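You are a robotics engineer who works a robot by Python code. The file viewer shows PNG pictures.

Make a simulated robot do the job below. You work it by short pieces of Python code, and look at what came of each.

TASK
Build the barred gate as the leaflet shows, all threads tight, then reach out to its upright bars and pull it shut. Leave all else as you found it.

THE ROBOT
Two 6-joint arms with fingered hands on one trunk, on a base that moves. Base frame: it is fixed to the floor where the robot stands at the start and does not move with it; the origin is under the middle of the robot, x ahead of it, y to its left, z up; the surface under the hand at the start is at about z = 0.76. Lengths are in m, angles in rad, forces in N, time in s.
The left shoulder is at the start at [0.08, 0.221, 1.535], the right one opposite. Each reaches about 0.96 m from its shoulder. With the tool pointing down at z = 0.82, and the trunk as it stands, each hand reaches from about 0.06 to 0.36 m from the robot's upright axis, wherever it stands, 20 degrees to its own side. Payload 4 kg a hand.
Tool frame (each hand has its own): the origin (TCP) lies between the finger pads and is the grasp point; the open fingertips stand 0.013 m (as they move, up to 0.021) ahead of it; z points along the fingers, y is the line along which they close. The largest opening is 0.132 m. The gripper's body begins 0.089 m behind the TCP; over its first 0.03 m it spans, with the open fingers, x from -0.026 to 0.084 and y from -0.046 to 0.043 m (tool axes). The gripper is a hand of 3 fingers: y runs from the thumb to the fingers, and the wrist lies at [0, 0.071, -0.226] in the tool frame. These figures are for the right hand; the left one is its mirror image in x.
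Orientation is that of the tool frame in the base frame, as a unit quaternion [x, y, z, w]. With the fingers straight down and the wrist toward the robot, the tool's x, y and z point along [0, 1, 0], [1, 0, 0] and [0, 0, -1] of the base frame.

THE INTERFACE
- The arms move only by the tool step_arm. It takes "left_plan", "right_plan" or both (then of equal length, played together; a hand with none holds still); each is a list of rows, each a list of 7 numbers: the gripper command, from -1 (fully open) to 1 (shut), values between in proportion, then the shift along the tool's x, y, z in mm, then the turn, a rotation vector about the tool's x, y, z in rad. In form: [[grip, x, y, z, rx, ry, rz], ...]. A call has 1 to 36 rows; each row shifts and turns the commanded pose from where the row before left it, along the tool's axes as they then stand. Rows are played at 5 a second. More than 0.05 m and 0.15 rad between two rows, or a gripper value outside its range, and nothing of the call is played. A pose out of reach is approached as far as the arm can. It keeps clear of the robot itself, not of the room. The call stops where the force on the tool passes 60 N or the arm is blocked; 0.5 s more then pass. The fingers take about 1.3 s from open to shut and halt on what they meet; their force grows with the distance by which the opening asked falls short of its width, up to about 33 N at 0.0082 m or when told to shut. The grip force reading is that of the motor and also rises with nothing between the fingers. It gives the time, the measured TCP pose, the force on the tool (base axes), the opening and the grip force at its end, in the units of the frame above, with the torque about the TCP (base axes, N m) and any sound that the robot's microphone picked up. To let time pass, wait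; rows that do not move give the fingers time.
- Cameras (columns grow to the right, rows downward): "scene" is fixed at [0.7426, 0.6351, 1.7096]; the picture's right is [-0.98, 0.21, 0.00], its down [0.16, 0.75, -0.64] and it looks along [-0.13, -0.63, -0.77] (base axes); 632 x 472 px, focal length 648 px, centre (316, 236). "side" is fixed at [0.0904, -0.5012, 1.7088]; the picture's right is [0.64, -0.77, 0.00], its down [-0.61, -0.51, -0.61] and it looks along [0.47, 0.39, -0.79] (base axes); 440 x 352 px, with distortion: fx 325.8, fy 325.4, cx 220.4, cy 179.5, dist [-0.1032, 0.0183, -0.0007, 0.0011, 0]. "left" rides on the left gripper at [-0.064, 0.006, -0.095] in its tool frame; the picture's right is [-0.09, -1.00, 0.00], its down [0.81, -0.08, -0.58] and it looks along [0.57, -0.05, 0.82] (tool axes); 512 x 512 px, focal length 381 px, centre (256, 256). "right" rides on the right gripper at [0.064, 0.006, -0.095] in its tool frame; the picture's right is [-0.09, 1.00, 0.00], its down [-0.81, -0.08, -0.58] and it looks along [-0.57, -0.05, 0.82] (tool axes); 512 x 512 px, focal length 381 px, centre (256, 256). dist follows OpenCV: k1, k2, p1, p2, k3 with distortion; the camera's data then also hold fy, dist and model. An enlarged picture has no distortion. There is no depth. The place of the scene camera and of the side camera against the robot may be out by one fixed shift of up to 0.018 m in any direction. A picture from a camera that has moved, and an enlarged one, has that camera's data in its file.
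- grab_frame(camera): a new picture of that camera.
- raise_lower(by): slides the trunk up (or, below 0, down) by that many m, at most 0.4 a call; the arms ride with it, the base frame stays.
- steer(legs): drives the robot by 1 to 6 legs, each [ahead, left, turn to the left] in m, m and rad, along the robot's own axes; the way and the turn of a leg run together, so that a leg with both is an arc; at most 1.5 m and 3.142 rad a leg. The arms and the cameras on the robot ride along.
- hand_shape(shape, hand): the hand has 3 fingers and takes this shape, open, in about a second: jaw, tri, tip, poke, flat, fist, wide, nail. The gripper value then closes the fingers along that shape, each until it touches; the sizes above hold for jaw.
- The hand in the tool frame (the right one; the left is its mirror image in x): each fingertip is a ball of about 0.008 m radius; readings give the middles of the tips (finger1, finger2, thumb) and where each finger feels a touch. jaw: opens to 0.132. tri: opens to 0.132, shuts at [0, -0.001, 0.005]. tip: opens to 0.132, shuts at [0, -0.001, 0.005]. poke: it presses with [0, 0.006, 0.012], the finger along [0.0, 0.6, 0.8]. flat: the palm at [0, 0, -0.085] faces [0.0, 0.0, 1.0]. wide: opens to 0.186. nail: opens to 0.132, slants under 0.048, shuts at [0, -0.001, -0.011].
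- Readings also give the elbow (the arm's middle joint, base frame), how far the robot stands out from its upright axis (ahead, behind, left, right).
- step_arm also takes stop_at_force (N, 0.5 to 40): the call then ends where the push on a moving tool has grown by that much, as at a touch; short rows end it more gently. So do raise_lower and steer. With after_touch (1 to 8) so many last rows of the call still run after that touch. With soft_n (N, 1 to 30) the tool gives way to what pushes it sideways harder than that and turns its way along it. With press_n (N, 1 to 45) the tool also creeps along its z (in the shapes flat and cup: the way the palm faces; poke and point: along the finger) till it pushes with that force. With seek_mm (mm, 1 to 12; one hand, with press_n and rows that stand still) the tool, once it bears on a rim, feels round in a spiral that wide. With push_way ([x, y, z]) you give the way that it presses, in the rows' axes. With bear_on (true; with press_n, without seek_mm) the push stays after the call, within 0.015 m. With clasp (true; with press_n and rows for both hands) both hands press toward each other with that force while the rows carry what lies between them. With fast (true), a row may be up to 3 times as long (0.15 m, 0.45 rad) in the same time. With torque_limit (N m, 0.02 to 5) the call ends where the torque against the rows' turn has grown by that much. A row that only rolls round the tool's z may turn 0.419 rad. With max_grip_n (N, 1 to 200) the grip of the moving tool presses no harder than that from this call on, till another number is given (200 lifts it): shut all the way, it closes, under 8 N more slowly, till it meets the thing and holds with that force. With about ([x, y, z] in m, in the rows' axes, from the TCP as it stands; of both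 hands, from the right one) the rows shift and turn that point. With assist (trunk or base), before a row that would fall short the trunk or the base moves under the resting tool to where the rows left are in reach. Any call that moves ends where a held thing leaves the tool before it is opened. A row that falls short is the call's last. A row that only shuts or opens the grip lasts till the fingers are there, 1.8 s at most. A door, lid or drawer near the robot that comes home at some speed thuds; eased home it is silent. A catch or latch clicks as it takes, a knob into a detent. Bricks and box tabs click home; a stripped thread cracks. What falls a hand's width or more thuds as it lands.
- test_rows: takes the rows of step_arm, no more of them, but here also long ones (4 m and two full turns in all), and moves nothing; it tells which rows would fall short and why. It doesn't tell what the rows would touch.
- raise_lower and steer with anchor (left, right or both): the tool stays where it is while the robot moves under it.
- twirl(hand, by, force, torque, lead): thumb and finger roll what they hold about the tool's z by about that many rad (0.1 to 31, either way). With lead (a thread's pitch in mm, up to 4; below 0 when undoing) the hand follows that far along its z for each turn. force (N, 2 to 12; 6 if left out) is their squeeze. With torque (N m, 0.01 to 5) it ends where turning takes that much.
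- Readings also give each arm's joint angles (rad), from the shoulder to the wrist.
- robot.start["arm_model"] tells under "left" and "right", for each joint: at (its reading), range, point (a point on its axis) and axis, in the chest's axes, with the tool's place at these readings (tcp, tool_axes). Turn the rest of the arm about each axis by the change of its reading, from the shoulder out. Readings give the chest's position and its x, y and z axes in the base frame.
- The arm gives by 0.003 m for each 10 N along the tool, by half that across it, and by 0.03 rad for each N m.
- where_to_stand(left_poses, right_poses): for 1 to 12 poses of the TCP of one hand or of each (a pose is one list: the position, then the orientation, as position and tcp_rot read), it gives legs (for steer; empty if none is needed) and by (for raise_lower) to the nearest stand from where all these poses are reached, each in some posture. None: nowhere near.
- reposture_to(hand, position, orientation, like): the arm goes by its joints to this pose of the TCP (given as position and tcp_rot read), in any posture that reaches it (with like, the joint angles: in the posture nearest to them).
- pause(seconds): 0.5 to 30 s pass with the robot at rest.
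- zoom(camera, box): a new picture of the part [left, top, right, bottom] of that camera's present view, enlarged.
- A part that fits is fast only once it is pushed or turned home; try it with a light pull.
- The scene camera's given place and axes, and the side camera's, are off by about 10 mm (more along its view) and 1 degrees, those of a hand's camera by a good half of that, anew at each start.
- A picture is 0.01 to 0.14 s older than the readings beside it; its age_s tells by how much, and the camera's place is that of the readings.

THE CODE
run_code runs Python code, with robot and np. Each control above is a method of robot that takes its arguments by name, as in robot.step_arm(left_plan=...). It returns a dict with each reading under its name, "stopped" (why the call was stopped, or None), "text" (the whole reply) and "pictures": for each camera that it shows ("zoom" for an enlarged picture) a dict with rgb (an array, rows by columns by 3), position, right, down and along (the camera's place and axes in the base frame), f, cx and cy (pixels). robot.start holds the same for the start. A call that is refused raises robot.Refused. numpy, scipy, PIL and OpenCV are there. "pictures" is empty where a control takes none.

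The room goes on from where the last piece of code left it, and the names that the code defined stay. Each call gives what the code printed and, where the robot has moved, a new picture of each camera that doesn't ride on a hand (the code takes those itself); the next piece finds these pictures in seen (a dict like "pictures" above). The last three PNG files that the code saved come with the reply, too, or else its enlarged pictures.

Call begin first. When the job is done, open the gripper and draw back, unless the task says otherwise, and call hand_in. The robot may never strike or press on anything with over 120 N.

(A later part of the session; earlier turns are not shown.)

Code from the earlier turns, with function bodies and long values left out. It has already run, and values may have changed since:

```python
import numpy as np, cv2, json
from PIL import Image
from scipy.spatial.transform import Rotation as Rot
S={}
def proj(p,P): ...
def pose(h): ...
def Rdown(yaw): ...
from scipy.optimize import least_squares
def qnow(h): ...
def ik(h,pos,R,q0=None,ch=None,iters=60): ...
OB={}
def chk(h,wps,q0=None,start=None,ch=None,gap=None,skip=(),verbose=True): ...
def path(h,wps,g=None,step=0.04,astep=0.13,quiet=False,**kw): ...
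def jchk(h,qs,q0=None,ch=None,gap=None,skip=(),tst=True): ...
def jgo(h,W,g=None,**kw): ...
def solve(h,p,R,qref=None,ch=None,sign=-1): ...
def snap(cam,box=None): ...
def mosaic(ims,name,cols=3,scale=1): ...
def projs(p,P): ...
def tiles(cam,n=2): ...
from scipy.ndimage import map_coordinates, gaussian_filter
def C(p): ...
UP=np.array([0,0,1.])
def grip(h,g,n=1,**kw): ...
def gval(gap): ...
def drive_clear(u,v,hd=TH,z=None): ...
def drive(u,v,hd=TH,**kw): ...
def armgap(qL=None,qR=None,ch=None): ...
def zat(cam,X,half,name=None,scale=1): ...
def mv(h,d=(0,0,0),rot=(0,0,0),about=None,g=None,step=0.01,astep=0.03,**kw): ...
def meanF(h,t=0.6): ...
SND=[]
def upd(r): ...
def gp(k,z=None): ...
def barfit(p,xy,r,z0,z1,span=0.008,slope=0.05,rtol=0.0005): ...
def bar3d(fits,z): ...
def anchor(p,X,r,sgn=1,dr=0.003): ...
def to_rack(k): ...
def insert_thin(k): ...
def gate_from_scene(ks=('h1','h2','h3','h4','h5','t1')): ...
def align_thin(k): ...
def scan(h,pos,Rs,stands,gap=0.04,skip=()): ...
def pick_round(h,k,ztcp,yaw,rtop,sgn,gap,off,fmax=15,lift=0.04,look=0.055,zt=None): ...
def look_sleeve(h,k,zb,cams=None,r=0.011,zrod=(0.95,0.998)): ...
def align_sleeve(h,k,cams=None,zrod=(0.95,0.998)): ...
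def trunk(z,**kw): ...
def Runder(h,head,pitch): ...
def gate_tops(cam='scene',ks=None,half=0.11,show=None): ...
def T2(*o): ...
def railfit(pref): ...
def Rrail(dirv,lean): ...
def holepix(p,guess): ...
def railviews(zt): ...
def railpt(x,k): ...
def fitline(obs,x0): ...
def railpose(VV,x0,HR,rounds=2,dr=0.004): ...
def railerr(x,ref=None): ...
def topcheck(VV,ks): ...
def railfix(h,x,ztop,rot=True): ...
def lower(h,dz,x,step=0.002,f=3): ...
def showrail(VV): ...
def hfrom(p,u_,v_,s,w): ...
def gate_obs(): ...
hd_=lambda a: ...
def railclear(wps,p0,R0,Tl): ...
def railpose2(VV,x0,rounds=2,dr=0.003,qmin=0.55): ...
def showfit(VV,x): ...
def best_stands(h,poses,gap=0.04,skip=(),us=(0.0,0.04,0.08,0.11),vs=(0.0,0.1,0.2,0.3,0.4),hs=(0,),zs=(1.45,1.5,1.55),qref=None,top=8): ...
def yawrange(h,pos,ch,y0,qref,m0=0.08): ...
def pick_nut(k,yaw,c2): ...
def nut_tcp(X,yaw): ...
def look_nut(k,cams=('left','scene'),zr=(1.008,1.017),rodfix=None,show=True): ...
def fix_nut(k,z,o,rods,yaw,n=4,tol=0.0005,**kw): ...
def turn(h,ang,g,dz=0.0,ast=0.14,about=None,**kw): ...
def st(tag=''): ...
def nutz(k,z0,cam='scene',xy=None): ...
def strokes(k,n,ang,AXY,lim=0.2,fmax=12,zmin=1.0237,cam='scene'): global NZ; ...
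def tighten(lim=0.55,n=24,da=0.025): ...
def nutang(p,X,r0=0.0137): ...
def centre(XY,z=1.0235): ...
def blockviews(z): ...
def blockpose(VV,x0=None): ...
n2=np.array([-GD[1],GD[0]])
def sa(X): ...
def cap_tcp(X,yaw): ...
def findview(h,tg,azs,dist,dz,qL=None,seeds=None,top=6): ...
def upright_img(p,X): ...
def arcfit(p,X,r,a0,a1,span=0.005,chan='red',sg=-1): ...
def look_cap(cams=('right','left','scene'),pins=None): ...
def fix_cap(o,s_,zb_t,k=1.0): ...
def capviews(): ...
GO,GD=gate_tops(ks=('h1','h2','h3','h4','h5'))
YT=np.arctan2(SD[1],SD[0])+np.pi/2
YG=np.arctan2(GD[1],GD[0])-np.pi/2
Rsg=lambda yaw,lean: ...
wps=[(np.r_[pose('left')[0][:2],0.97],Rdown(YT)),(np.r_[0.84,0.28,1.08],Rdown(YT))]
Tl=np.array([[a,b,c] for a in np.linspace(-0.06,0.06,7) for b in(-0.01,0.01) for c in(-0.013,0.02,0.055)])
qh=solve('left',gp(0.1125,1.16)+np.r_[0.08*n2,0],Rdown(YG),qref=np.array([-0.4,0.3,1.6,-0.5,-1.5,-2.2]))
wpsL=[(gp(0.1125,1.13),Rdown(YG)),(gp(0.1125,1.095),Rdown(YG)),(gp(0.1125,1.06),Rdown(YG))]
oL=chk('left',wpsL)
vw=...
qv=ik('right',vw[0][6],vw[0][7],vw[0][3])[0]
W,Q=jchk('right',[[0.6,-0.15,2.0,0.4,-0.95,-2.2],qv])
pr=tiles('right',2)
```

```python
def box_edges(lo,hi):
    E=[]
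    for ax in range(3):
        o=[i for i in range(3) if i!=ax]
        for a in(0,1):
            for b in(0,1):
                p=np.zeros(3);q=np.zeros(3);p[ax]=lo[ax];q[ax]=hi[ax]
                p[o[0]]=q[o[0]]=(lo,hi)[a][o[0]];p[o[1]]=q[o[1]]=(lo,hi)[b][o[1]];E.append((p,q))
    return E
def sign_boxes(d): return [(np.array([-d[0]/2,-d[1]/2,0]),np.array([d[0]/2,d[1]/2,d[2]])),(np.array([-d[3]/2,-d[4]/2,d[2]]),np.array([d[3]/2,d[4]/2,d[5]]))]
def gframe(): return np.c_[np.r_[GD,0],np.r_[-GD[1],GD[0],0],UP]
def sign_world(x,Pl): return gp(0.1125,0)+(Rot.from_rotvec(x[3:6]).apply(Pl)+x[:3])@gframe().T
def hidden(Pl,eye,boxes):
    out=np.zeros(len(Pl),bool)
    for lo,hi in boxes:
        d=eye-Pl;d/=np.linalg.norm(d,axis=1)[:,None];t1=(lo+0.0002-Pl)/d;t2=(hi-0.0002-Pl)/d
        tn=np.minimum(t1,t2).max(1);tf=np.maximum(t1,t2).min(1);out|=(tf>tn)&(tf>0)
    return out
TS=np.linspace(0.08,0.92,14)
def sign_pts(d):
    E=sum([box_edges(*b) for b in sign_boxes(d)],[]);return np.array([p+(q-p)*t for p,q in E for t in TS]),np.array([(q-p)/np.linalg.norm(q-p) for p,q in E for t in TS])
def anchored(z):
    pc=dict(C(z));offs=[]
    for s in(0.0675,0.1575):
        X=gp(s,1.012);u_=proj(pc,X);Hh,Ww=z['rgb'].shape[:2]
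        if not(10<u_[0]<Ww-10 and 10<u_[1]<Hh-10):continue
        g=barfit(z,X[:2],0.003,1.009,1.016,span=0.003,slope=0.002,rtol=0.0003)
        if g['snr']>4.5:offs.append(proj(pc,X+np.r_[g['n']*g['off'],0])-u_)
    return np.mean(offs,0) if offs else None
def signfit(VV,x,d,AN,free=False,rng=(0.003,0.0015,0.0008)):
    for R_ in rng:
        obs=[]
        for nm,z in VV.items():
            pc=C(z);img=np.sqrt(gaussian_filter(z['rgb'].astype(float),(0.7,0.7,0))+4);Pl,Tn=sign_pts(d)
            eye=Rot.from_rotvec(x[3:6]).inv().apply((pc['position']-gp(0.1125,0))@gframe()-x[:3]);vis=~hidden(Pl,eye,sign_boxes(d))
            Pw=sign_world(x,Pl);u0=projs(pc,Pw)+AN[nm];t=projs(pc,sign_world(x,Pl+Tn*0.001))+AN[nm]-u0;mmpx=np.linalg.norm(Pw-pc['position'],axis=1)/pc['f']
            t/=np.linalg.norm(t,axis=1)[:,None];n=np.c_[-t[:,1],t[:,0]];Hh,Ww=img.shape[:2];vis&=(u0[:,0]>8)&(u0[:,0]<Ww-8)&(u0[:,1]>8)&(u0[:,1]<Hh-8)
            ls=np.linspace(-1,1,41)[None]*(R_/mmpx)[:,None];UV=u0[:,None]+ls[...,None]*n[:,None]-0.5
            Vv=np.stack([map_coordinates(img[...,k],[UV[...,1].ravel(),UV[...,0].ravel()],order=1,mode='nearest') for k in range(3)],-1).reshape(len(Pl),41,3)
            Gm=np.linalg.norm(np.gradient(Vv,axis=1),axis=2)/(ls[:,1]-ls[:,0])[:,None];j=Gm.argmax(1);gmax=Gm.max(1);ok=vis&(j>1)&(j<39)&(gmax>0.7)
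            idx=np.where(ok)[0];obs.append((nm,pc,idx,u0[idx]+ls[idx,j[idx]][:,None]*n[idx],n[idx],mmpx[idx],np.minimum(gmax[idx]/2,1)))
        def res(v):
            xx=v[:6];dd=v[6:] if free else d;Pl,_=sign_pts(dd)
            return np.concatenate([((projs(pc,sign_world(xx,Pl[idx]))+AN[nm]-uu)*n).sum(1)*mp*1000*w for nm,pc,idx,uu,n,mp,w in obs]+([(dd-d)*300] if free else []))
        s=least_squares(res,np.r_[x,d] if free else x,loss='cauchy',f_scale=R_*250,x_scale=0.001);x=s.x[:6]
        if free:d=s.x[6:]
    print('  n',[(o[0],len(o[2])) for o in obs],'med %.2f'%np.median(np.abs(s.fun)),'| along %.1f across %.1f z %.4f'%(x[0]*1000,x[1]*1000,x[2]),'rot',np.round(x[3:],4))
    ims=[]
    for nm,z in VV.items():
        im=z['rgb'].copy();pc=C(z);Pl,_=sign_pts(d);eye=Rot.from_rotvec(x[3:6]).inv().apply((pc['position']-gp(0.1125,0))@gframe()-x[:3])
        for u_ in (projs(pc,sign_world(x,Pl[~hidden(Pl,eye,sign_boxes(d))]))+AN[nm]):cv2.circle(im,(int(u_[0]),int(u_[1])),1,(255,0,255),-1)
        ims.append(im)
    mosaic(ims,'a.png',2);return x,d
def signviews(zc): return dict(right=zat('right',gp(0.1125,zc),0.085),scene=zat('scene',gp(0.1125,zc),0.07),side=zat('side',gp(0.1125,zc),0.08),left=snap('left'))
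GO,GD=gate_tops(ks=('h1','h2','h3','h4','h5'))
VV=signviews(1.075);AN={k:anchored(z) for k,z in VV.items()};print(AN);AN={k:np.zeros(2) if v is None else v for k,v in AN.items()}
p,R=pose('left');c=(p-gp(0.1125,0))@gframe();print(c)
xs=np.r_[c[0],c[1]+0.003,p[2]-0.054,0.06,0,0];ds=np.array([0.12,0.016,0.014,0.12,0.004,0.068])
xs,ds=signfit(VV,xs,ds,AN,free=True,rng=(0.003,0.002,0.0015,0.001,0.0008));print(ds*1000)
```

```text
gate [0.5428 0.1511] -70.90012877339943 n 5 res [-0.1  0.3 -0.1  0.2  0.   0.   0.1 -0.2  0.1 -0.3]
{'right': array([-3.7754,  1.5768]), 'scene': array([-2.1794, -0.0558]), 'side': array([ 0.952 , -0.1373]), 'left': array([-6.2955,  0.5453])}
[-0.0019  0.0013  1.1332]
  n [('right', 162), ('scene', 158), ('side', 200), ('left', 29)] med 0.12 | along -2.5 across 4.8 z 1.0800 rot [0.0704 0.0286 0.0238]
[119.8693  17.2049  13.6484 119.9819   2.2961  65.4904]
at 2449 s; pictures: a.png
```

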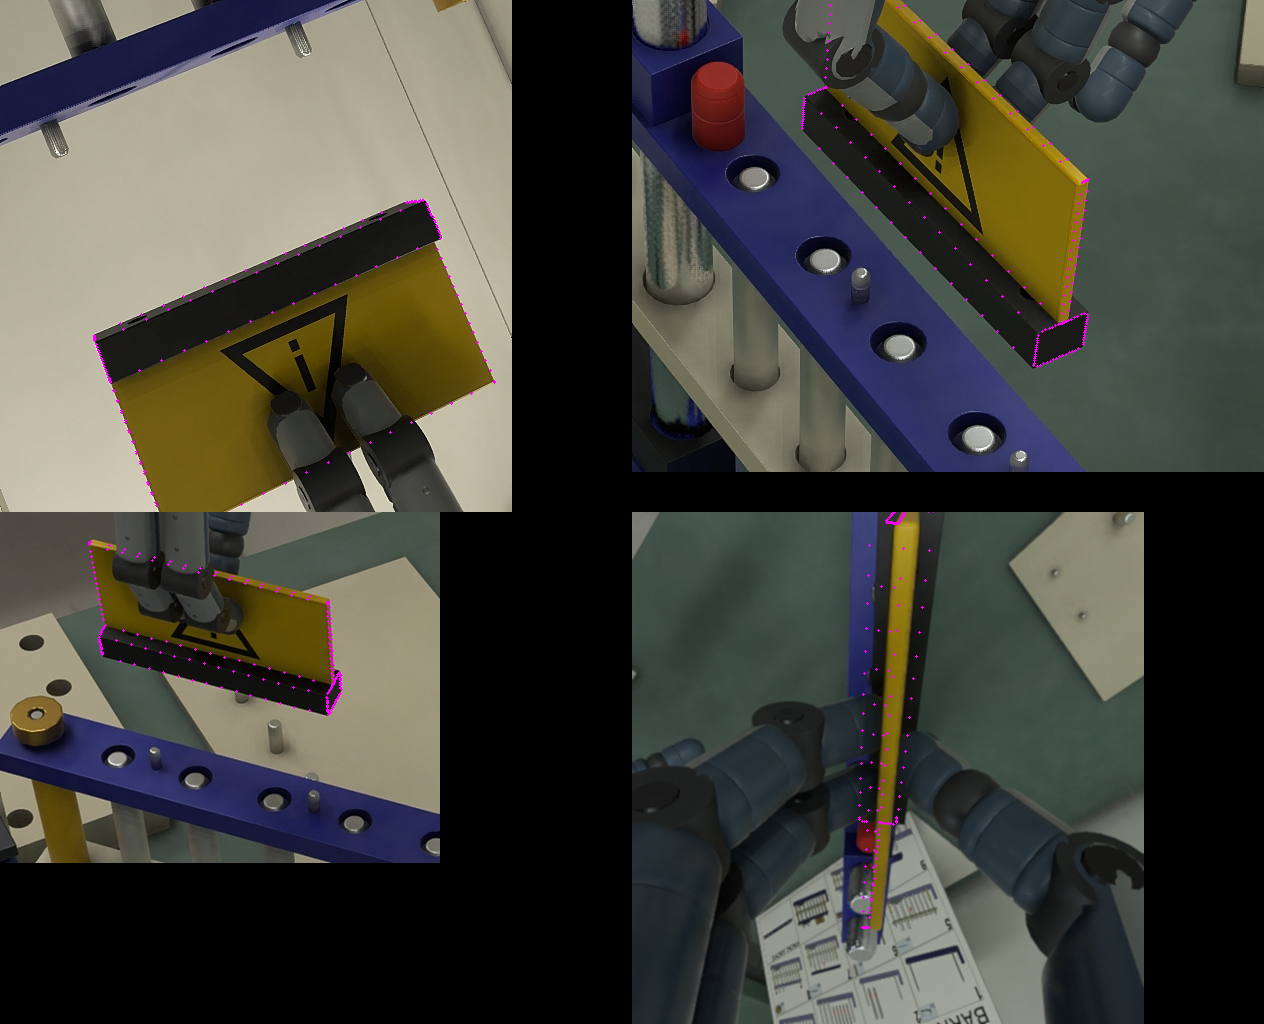

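```python
AN['left']=np.zeros(2)
ds=np.array([0.12,0.017,0.0138,0.12,0.0036,0.0657])
V3={k:VV[k] for k in('right','scene','side')}
xs,ds2=signfit(V3,xs,ds,AN,free=True,rng=(0.0012,0.0008,0.0006));print(ds2*1000)
xs,_=signfit(V3,xs,ds,AN,rng=(0.001,0.0007))
def fix_sign(xs,zt,k=1.0,rot=True):
    X=sign_world(xs,np.zeros((1,3)))[0];rv=-gframe()@xs[3:]*k if rot else np.zeros(3);d=gp(0.1125,zt)-X;d[:2]*=k
    if abs(d[2])<0.0012:d[2]=0
    r=mv('left',d,rv,about=X,step=0.005,astep=0.02,quiet=True,stop_at_force=4);upd(robot.pause(seconds=0.6));assert not r['stopped']
    x=xs.copy();x[:2]*=1-k;x[2]+=d[2]
    if rot:x[3:]*=1-k
    return x
def resign(xs,rng=(0.0025,0.0015,0.0008)):
    VV=signviews(xs[2]+0.012);VV.pop('left');A={k:anchored(z) for k,z in VV.items()};print('  anchors',{k:None if v is None else np.round(v,1).tolist() for k,v in A.items()})
    A={k:AN[k] if v is None or np.linalg.norm(v-AN[k])>2 else v for k,v in A.items()}
    return signfit(VV,xs,ds,A,rng=rng)[0]
xs=fix_sign(xs,1.04);xs=resign(xs)
```

```text
n [('right', 155), ('scene', 153), ('side', 201)] med 0.11 | along -2.5 across 4.8 z 1.0800 rot [0.0652 0.0282 0.0236]
[119.8952  17.1557  13.7398 119.8594   2.8118  65.5108]
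  n [('right', 154), ('scene', 158), ('side', 202)] med 0.13 | along -2.6 across 4.8 z 1.0799 rot [0.0598 0.0291 0.0218]
  anchors {'right': [-4.1, 1.7], 'scene': [-2.0, -0.2], 'side': None}
  n [('right', 187), ('scene', 146), ('side', 197)] med 0.15 | along -0.4 across 0.4 z 1.0396 rot [-0.0009 -0.     -0.0011]
at 2452 s; pictures: scene, side, a.png
```

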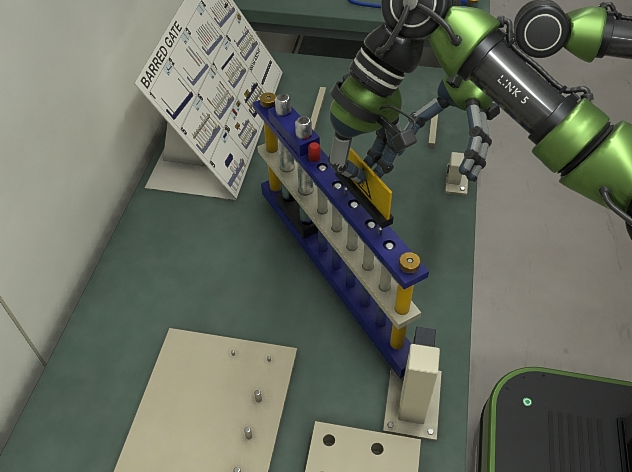

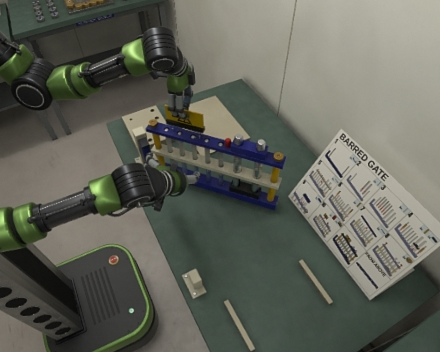

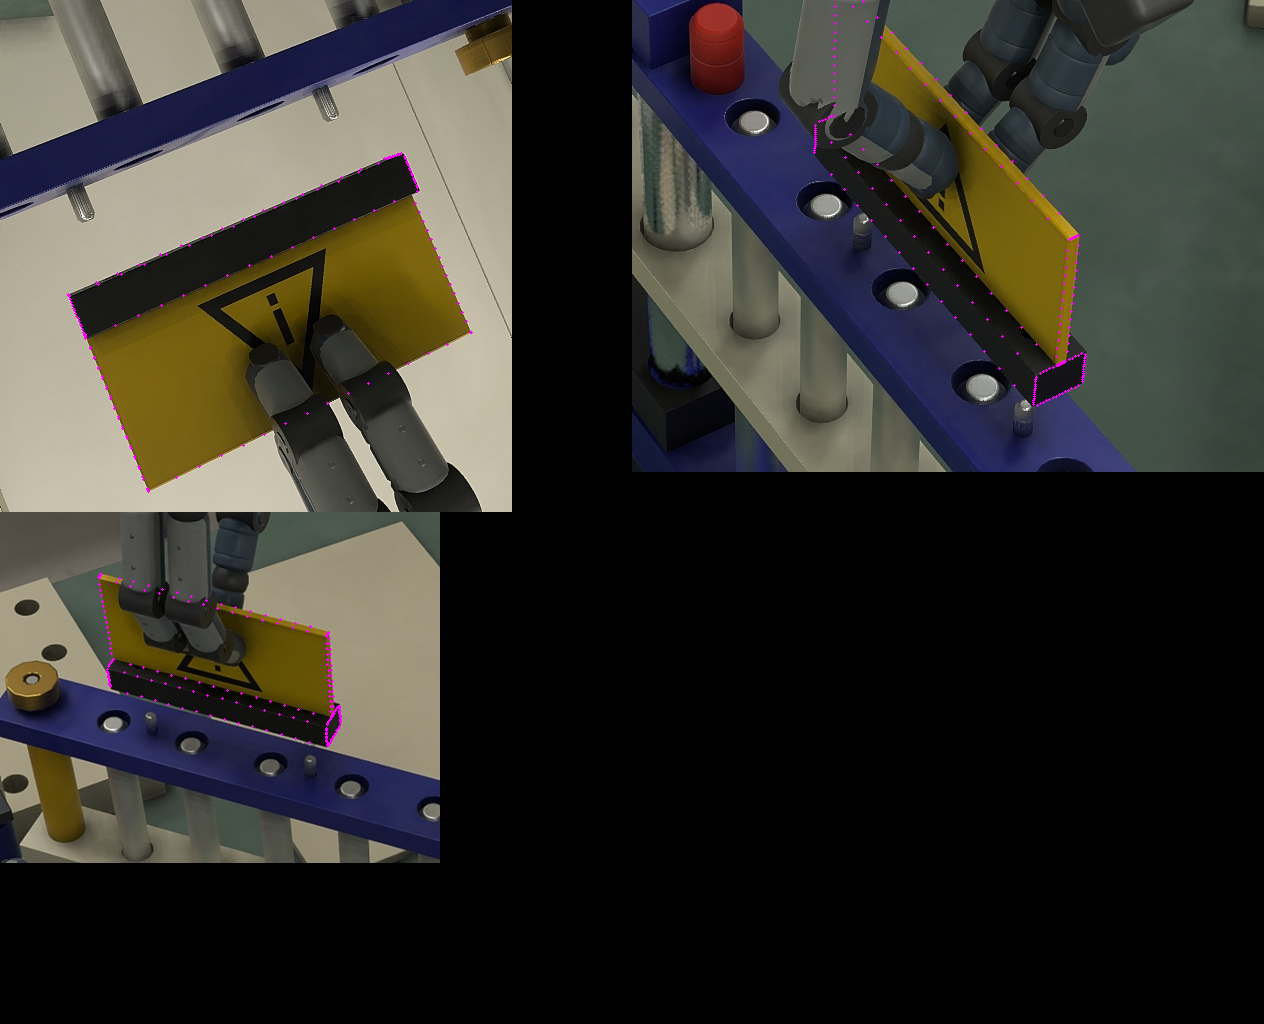

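```python
xs=fix_sign(xs,1.024,k=0.8,rot=False);xs=resign(xs)
for i in range(3):
    if np.linalg.norm(xs[:2])<0.0007:break
    xs=fix_sign(xs,xs[2],k=0.7,rot=np.linalg.norm(xs[3:])>0.01);xs=resign(xs)
assert np.linalg.norm(xs[:2])<0.0011
z0=pose('left')[0][2];r=mv('left',[0,0,-0.012],step=0.001,stop_at_force=2.5);print(meanF('left'),S['left_moment']);xs[2]+=pose('left')[0][2]-z0
xs=resign(xs)
z=zat('right',gp(0.1125,1.025),0.08);Image.fromarray(upright_img(z,gp(0.1125,1.02))).resize((900,900)).save('b.png')
```

```text
anchors {'right': [-3.8, 1.6], 'scene': None, 'side': None}
  n [('right', 175), ('scene', 146), ('side', 174)] med 0.15 | along 0.4 across -1.2 z 1.0236 rot [-0.005  -0.0015 -0.0028]
  anchors {'right': [-3.8, 1.6], 'scene': None, 'side': None}
  n [('right', 172), ('scene', 154), ('side', 176)] med 0.14 | along 0.7 across -0.2 z 1.0237 rot [-0.0037 -0.0007 -0.0029]
  anchors {'right': [-3.8, 1.6], 'scene': None, 'side': None}
  n [('right', 172), ('scene', 160), ('side', 181)] med 0.12 | along -0.3 across 0.6 z 1.0237 rot [-0.0024 -0.0006  0.0002]
left t 2459.1 p [0.5802 0.0442 1.0637] F [-0.5, -0.3, -0.9] M [-0.01, 0.01, -0.01] gap 0.0001 gf 19.7 | stopped: None
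[-0.22 -0.09 -0.7 ] [-0.01, 0.0, 0.02]
  anchors {'right': None, 'scene': None, 'side': None}
  n [('right', 236), ('scene', 129), ('side', 159)] med 0.14 | along 0.4 across 0.3 z 1.0108 rot [-0.0075 -0.0007 -0.0023]
at 2460 s; pictures: scene, side, a.png, b.png
```

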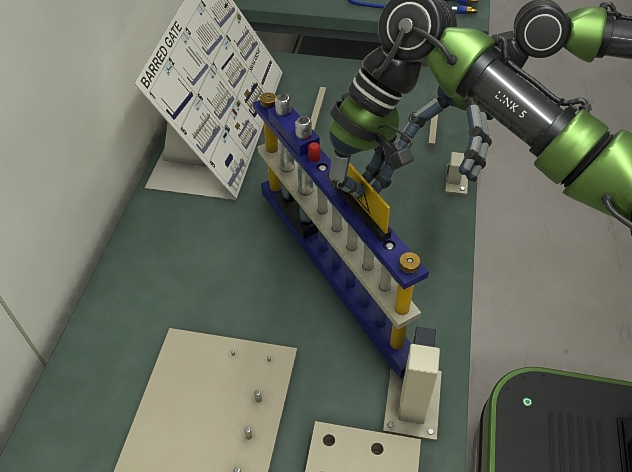

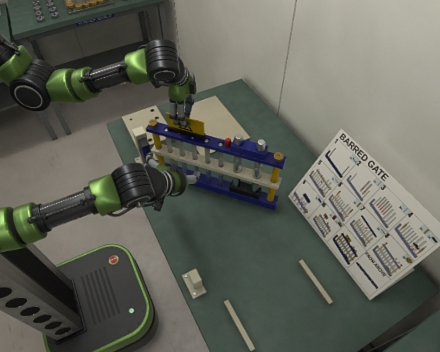

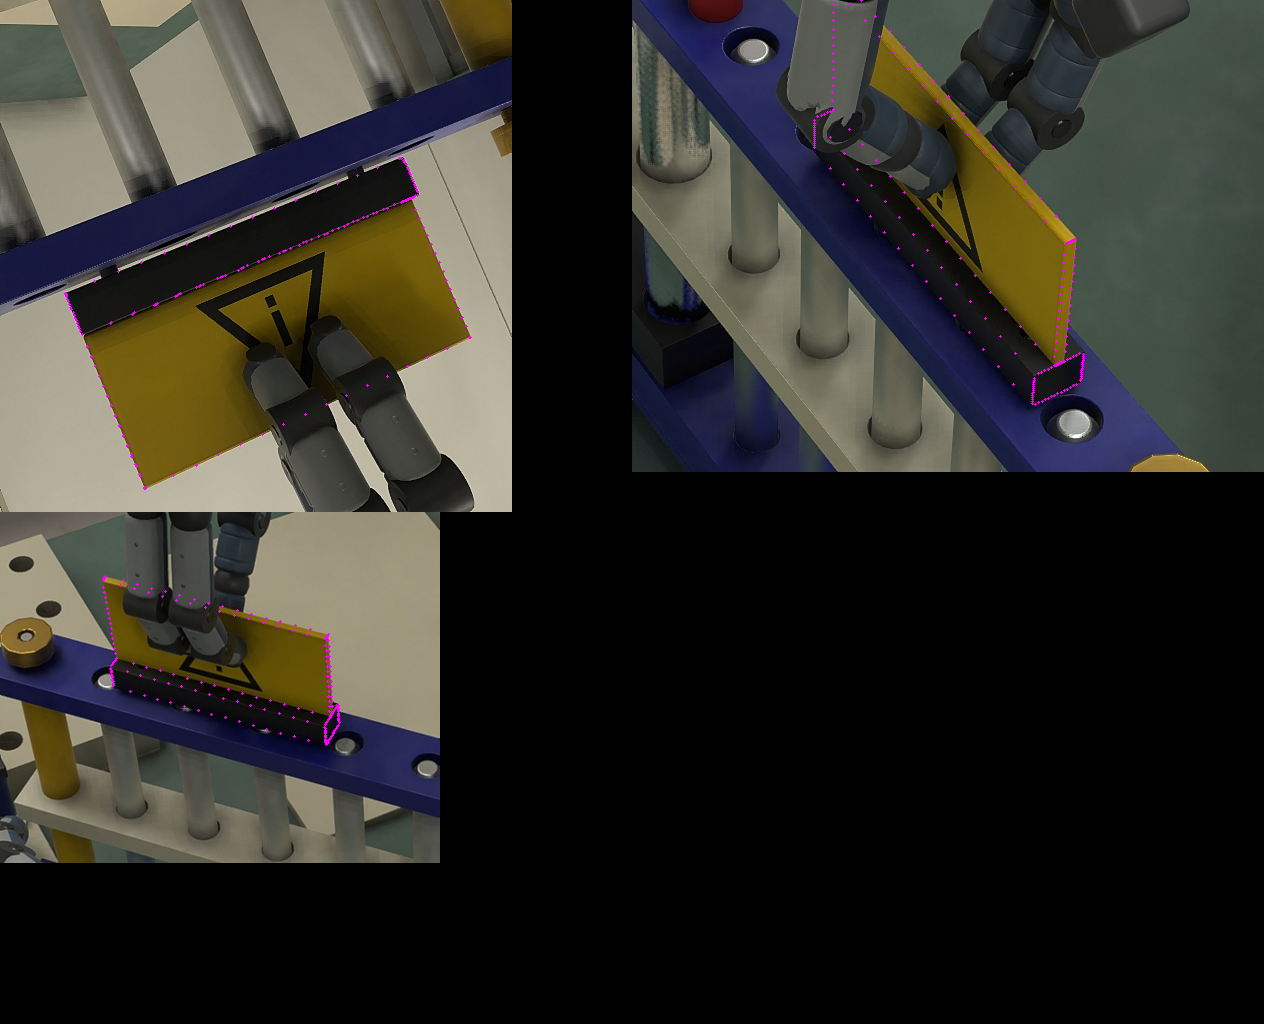

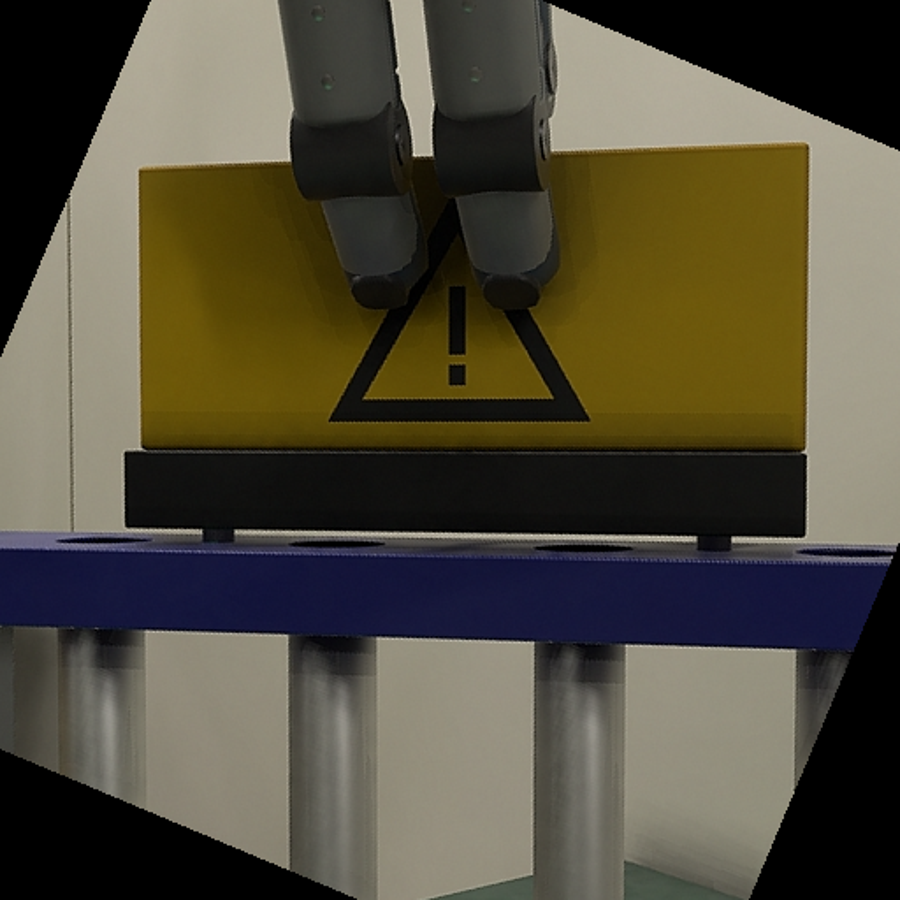

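```python
r=mv('left',[0,0,-0.008],step=0.0007,stop_at_force=9);print(meanF('left'),S['left_moment'],S['left_touch'])
z=zat('right',gp(0.1125,1.025),0.08);Image.fromarray(upright_img(z,gp(0.1125,1.02))).resize((900,900)).save('b.png')
```

```text
NOTE: ['heard: snap']
left t 2462.2 p [0.5788 0.0445 1.0594] F [-0.7, -0.4, 8.2] M [0.04, 0.03, 0.01] gap 0.0001 gf 20.2 | stopped: None
[-1.12  0.26  8.06] [-0.01, 0.01, -0.03] [[-0.0129, 0.001, 0.0035], [0.0106, 0.0016, 0.0057], [-0.0002, -0.0021, 0.0041]]
at 2463 s; pictures: scene, side, b.png
```

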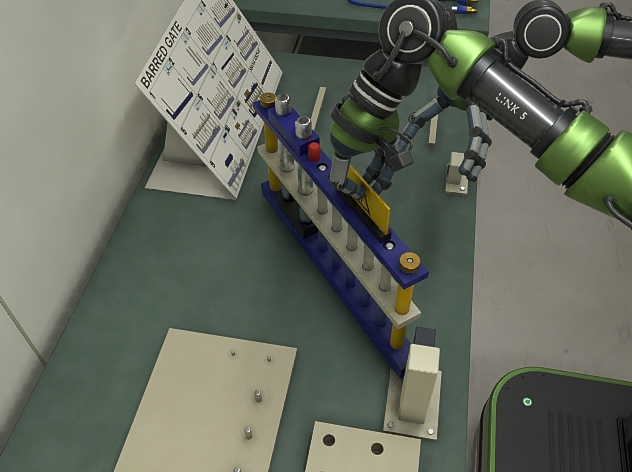

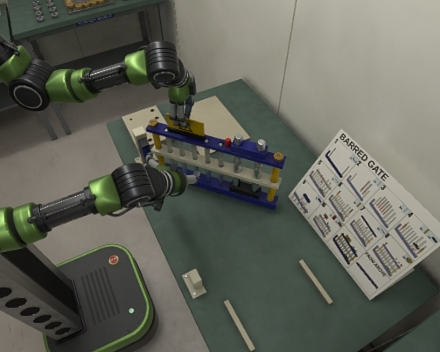

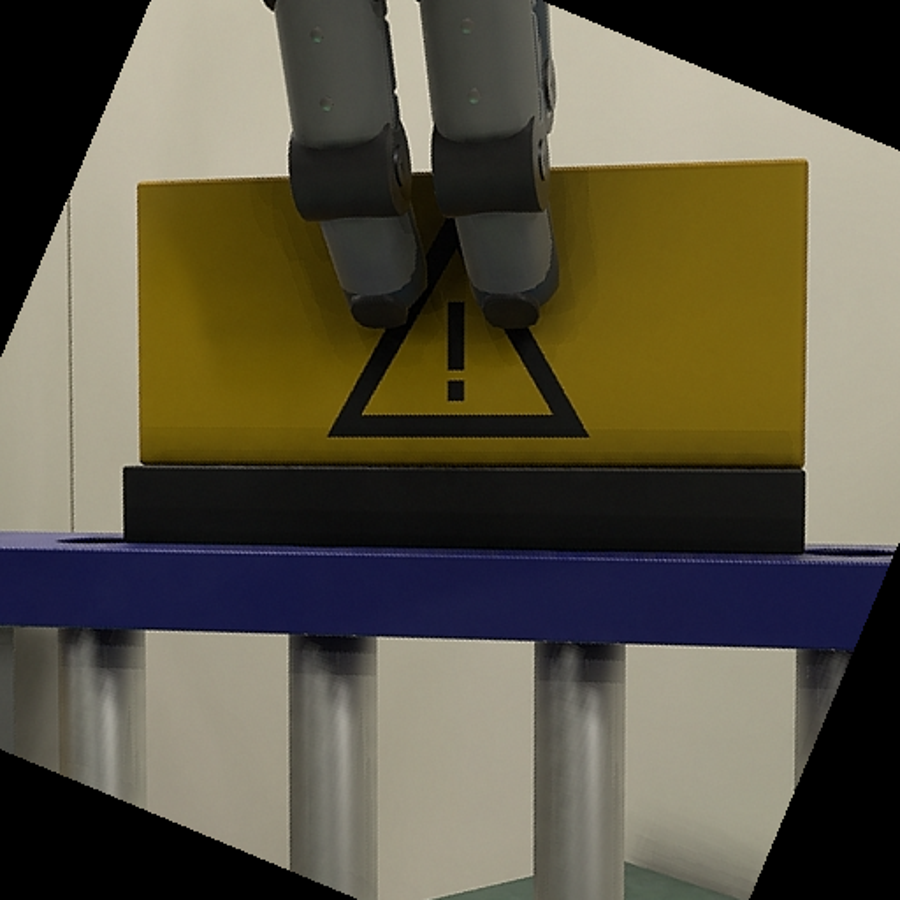

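```python
mv('left',[0,0,0.002],quiet=True)
grip('left',gval(0.03),n=3)
r=mv('left',[0,0,0.07],step=0.008,stop_at_force=4)
OB['gsign']=(gp(0.06,1.062),gp(0.165,1.062),0.012);OB['gsign2']=(gp(0.06,1.035),gp(0.165,1.035),0.015)
print(SND)
import linecache
ks=sorted([k for k in linecache.cache if k.startswith('code')],key=lambda s:int(''.join(c for c in s if c.isdigit()) or 0));print(ks)
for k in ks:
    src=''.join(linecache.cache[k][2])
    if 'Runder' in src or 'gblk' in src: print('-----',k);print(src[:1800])
```

```text
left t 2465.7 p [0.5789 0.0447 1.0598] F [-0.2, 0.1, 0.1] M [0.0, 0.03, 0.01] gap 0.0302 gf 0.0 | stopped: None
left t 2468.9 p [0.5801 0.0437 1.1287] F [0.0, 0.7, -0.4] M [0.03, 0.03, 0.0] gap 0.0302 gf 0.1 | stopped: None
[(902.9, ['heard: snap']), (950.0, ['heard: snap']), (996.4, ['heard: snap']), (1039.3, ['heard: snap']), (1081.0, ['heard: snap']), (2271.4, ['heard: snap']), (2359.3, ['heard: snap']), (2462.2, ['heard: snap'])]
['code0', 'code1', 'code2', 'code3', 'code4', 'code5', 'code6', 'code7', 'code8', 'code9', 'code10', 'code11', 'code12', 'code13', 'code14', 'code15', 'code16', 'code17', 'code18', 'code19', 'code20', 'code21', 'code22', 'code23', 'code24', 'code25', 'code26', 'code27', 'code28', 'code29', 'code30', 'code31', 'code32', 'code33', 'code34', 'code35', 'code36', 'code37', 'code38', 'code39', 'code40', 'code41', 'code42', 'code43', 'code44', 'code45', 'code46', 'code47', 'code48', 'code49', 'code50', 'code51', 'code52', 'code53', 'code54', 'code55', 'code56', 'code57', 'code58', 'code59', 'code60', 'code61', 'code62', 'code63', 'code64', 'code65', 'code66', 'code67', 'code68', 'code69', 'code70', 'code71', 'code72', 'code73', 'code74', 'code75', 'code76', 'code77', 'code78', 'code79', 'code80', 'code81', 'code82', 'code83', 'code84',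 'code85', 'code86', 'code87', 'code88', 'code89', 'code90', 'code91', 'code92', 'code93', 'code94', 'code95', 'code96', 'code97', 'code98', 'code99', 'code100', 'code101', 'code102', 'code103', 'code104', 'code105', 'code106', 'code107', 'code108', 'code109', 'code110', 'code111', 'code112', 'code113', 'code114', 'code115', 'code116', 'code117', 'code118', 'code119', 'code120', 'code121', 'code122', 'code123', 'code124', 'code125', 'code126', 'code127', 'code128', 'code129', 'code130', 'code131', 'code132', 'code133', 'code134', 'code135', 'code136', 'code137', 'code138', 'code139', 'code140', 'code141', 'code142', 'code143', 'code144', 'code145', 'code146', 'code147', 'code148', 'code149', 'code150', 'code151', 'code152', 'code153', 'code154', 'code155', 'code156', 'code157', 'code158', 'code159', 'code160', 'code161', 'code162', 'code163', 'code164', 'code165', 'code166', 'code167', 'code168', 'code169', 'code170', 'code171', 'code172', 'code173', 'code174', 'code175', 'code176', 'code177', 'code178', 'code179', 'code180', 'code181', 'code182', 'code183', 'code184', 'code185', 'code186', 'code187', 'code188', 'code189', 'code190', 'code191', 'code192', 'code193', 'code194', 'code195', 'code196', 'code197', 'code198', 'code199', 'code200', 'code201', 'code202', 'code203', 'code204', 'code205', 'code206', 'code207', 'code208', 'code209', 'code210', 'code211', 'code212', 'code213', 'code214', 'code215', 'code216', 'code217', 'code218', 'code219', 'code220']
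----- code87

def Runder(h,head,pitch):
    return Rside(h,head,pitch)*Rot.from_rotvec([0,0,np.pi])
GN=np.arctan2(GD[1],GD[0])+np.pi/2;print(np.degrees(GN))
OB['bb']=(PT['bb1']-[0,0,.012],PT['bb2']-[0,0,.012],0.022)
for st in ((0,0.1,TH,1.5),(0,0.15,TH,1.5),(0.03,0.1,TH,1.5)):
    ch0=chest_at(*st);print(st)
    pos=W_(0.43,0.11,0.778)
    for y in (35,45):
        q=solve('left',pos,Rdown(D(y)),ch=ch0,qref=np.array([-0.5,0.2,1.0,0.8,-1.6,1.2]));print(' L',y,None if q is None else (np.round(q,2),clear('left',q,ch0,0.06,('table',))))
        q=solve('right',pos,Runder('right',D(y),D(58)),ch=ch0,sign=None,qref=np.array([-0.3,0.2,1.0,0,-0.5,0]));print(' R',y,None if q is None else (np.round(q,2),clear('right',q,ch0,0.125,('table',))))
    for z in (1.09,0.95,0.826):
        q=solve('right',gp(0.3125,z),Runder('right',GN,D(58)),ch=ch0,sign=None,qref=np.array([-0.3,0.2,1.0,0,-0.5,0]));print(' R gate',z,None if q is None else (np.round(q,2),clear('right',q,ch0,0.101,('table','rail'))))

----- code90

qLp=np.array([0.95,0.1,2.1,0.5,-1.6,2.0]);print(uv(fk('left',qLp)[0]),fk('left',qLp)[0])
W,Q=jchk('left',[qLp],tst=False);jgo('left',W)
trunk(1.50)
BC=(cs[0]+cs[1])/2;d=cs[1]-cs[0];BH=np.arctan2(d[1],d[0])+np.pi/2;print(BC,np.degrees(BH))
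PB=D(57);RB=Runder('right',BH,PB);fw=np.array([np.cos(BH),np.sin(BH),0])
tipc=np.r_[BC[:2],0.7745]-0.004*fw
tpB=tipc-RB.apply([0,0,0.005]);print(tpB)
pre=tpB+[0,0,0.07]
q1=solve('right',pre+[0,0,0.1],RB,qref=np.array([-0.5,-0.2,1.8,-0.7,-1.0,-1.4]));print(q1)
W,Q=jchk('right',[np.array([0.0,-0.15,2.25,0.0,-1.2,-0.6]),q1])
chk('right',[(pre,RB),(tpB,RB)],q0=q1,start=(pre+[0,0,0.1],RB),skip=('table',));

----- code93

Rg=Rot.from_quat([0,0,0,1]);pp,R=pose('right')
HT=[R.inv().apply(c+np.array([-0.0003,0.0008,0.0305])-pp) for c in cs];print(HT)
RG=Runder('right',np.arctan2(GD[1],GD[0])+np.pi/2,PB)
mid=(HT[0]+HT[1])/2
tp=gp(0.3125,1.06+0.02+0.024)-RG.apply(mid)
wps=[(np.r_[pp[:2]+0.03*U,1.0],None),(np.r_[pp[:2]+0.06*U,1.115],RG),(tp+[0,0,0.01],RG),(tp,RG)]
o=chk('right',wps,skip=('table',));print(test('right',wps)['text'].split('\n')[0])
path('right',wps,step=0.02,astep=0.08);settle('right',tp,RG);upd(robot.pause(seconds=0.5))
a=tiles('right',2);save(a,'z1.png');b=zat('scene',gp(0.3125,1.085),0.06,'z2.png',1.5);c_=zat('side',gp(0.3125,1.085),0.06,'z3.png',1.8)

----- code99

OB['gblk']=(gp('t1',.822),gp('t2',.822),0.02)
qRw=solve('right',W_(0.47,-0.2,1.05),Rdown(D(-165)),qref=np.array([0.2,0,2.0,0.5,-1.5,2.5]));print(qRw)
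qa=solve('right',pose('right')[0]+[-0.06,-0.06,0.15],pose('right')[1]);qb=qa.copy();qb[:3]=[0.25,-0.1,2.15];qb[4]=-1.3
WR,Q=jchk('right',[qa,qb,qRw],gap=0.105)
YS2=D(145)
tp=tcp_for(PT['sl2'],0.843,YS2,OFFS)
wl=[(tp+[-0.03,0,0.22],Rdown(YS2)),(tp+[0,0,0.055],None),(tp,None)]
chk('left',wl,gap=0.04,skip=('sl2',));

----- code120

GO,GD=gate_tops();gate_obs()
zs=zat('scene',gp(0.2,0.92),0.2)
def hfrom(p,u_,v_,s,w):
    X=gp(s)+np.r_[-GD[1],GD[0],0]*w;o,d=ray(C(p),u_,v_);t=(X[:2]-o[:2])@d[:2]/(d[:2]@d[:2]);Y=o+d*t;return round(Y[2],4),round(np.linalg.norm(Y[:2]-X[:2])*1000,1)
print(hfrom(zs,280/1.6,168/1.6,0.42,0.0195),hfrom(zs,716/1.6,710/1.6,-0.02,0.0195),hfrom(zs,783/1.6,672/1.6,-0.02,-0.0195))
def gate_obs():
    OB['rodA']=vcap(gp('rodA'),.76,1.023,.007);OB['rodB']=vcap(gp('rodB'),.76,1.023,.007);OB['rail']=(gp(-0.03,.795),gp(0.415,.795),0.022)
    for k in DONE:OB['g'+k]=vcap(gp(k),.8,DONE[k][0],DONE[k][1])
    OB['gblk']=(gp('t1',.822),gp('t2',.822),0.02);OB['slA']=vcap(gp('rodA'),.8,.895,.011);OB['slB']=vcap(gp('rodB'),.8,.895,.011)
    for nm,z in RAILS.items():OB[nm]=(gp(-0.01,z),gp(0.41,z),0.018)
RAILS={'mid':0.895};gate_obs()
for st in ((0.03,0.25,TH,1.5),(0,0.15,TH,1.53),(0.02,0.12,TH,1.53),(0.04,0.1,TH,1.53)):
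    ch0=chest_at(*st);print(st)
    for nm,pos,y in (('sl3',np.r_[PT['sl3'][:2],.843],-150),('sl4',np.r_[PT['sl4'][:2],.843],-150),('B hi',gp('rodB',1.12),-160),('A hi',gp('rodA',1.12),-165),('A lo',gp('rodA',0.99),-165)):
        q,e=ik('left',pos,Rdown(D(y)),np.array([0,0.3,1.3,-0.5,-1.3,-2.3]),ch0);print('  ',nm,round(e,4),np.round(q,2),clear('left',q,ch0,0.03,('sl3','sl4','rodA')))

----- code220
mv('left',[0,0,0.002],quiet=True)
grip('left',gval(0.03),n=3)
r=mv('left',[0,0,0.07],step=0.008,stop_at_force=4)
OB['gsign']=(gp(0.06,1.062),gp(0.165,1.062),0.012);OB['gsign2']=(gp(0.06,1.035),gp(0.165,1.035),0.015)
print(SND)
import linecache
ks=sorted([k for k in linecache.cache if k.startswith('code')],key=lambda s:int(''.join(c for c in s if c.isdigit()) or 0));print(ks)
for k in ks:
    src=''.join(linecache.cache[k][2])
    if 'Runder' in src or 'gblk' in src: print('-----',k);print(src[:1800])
at 2469 s; pictures: scene, side
```

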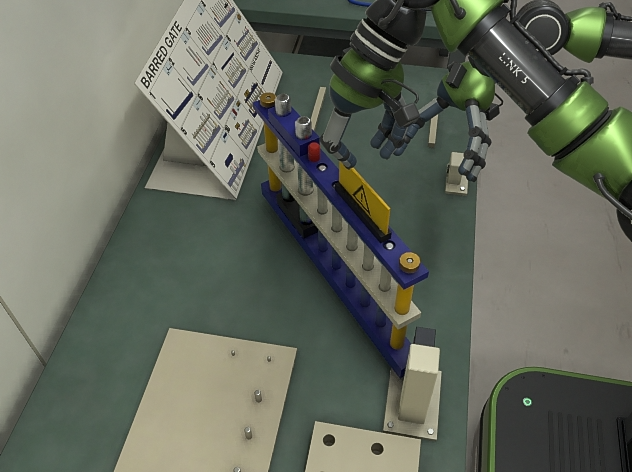

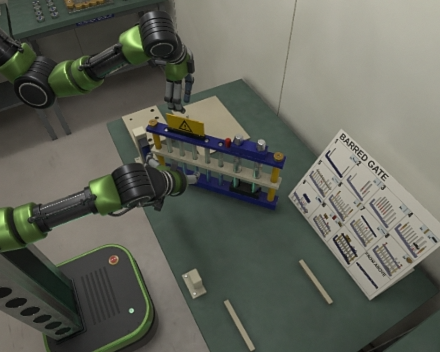

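```python
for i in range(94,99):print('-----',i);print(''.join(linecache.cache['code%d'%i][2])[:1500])
W,Q=jchk('left',[[-0.2,0.35,1.85,-0.6,-1.7,-2.2],[1.35,0.05,2.1,-0.4,-1.5,-2.5]]);print(min(w[0][2] for w in W),railclear(W,*pose('left'),np.array([[0,0,0.013]])));r=jgo('left',W,quiet=True)
vw=findview('right',gp(0.3125,0.815),(-165,-150),0.25,0.05,[qnow('left')],seeds=([0,0,1.8,0.3,-0.9,-2.0],[0.2,0.2,1.2,0.5,-1.0,-2.0]))
```

```text
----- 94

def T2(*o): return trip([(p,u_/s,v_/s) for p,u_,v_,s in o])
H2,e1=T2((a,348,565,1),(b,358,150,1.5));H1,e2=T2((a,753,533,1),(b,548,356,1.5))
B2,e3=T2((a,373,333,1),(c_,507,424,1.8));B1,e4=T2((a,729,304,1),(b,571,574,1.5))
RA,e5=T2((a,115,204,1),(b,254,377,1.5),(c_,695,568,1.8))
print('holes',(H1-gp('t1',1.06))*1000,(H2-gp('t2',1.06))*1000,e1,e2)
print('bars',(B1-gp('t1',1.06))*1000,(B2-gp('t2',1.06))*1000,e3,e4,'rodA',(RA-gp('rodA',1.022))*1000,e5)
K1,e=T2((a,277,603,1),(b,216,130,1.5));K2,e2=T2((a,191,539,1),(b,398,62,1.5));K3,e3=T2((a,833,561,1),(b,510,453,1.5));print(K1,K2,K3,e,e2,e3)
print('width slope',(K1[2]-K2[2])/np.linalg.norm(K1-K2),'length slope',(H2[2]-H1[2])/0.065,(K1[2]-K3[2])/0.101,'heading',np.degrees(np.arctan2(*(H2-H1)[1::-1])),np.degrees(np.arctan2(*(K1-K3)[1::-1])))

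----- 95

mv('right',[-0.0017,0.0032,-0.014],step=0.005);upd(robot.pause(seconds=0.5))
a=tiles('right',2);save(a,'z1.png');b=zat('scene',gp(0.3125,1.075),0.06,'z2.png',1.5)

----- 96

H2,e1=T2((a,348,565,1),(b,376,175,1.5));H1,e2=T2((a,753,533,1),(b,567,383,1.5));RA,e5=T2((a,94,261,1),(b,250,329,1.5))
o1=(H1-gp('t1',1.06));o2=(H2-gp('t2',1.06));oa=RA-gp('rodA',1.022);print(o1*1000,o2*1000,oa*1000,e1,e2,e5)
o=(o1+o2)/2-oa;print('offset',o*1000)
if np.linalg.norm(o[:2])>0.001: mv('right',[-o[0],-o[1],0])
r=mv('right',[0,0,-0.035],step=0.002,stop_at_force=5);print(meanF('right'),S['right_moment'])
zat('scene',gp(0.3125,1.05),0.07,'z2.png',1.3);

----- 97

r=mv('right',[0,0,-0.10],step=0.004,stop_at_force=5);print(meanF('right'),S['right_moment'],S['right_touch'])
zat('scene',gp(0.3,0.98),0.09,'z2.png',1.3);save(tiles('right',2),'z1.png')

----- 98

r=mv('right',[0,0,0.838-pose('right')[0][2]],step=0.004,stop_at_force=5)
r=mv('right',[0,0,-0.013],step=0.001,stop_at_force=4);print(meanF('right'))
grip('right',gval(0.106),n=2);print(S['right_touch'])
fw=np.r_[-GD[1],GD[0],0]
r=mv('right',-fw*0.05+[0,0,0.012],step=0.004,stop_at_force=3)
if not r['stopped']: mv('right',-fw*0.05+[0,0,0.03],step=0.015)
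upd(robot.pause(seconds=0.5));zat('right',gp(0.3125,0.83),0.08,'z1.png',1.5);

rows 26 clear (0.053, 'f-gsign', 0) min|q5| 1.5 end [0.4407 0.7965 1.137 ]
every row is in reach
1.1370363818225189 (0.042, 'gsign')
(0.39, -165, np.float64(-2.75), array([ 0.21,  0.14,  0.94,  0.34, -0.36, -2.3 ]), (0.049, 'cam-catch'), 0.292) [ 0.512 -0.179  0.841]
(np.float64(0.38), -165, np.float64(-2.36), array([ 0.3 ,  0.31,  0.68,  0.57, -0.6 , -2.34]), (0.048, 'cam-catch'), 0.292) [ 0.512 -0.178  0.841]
at 2475 s; pictures: scene, side
```

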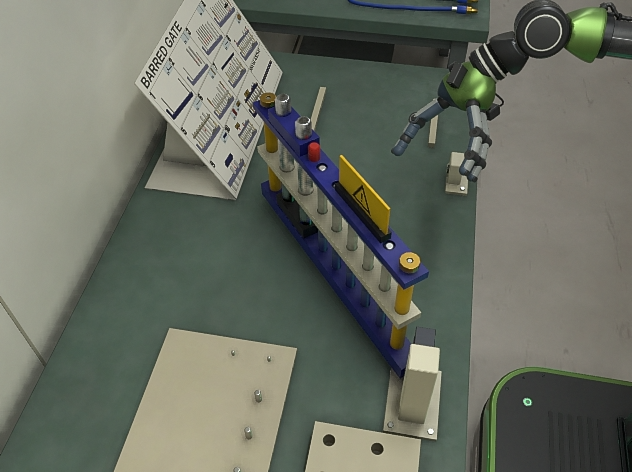

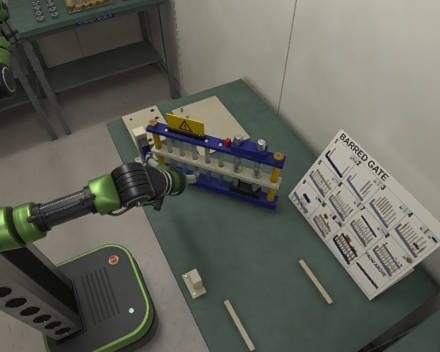

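```python
qv=ik('right',vw[1][6],vw[1][7],vw[1][3])[0]
W,Q=jchk('right',[[0.25,0.0,1.45,0.5,-0.75,-2.3],qv],gap=0.12)
r=jgo('right',W,g=gval(0.10));upd(robot.pause(seconds=0.5))
pr=tiles('right',2);Image.fromarray(upright_img(pr,gp(0.3125,0.82))).save('a.png')
mosaic([upright_img(zat('right',gp(s,0.812)-np.r_[0.018*n2,0],0.025),gp(s,0.812)) for s in(0.265,0.36,0.40)],'b.png',3,1.25)
```

```text
rows 15 clear (0.026, 'th-table', 14) min|q5| 0.6 end [ 0.5115 -0.1785  0.841 ]
every row is in reach
right t 2478.6 p [ 0.5138 -0.1767  0.8413] F [0.1, 0.0, -0.8] M [0.0, 0.03, 0.0] gap 0.099 gf 0.1 | stopped: None
   err mm [2.3138 1.762  0.3041] ang 0.0081
at 2479 s; pictures: scene, side, a.png, b.png
```

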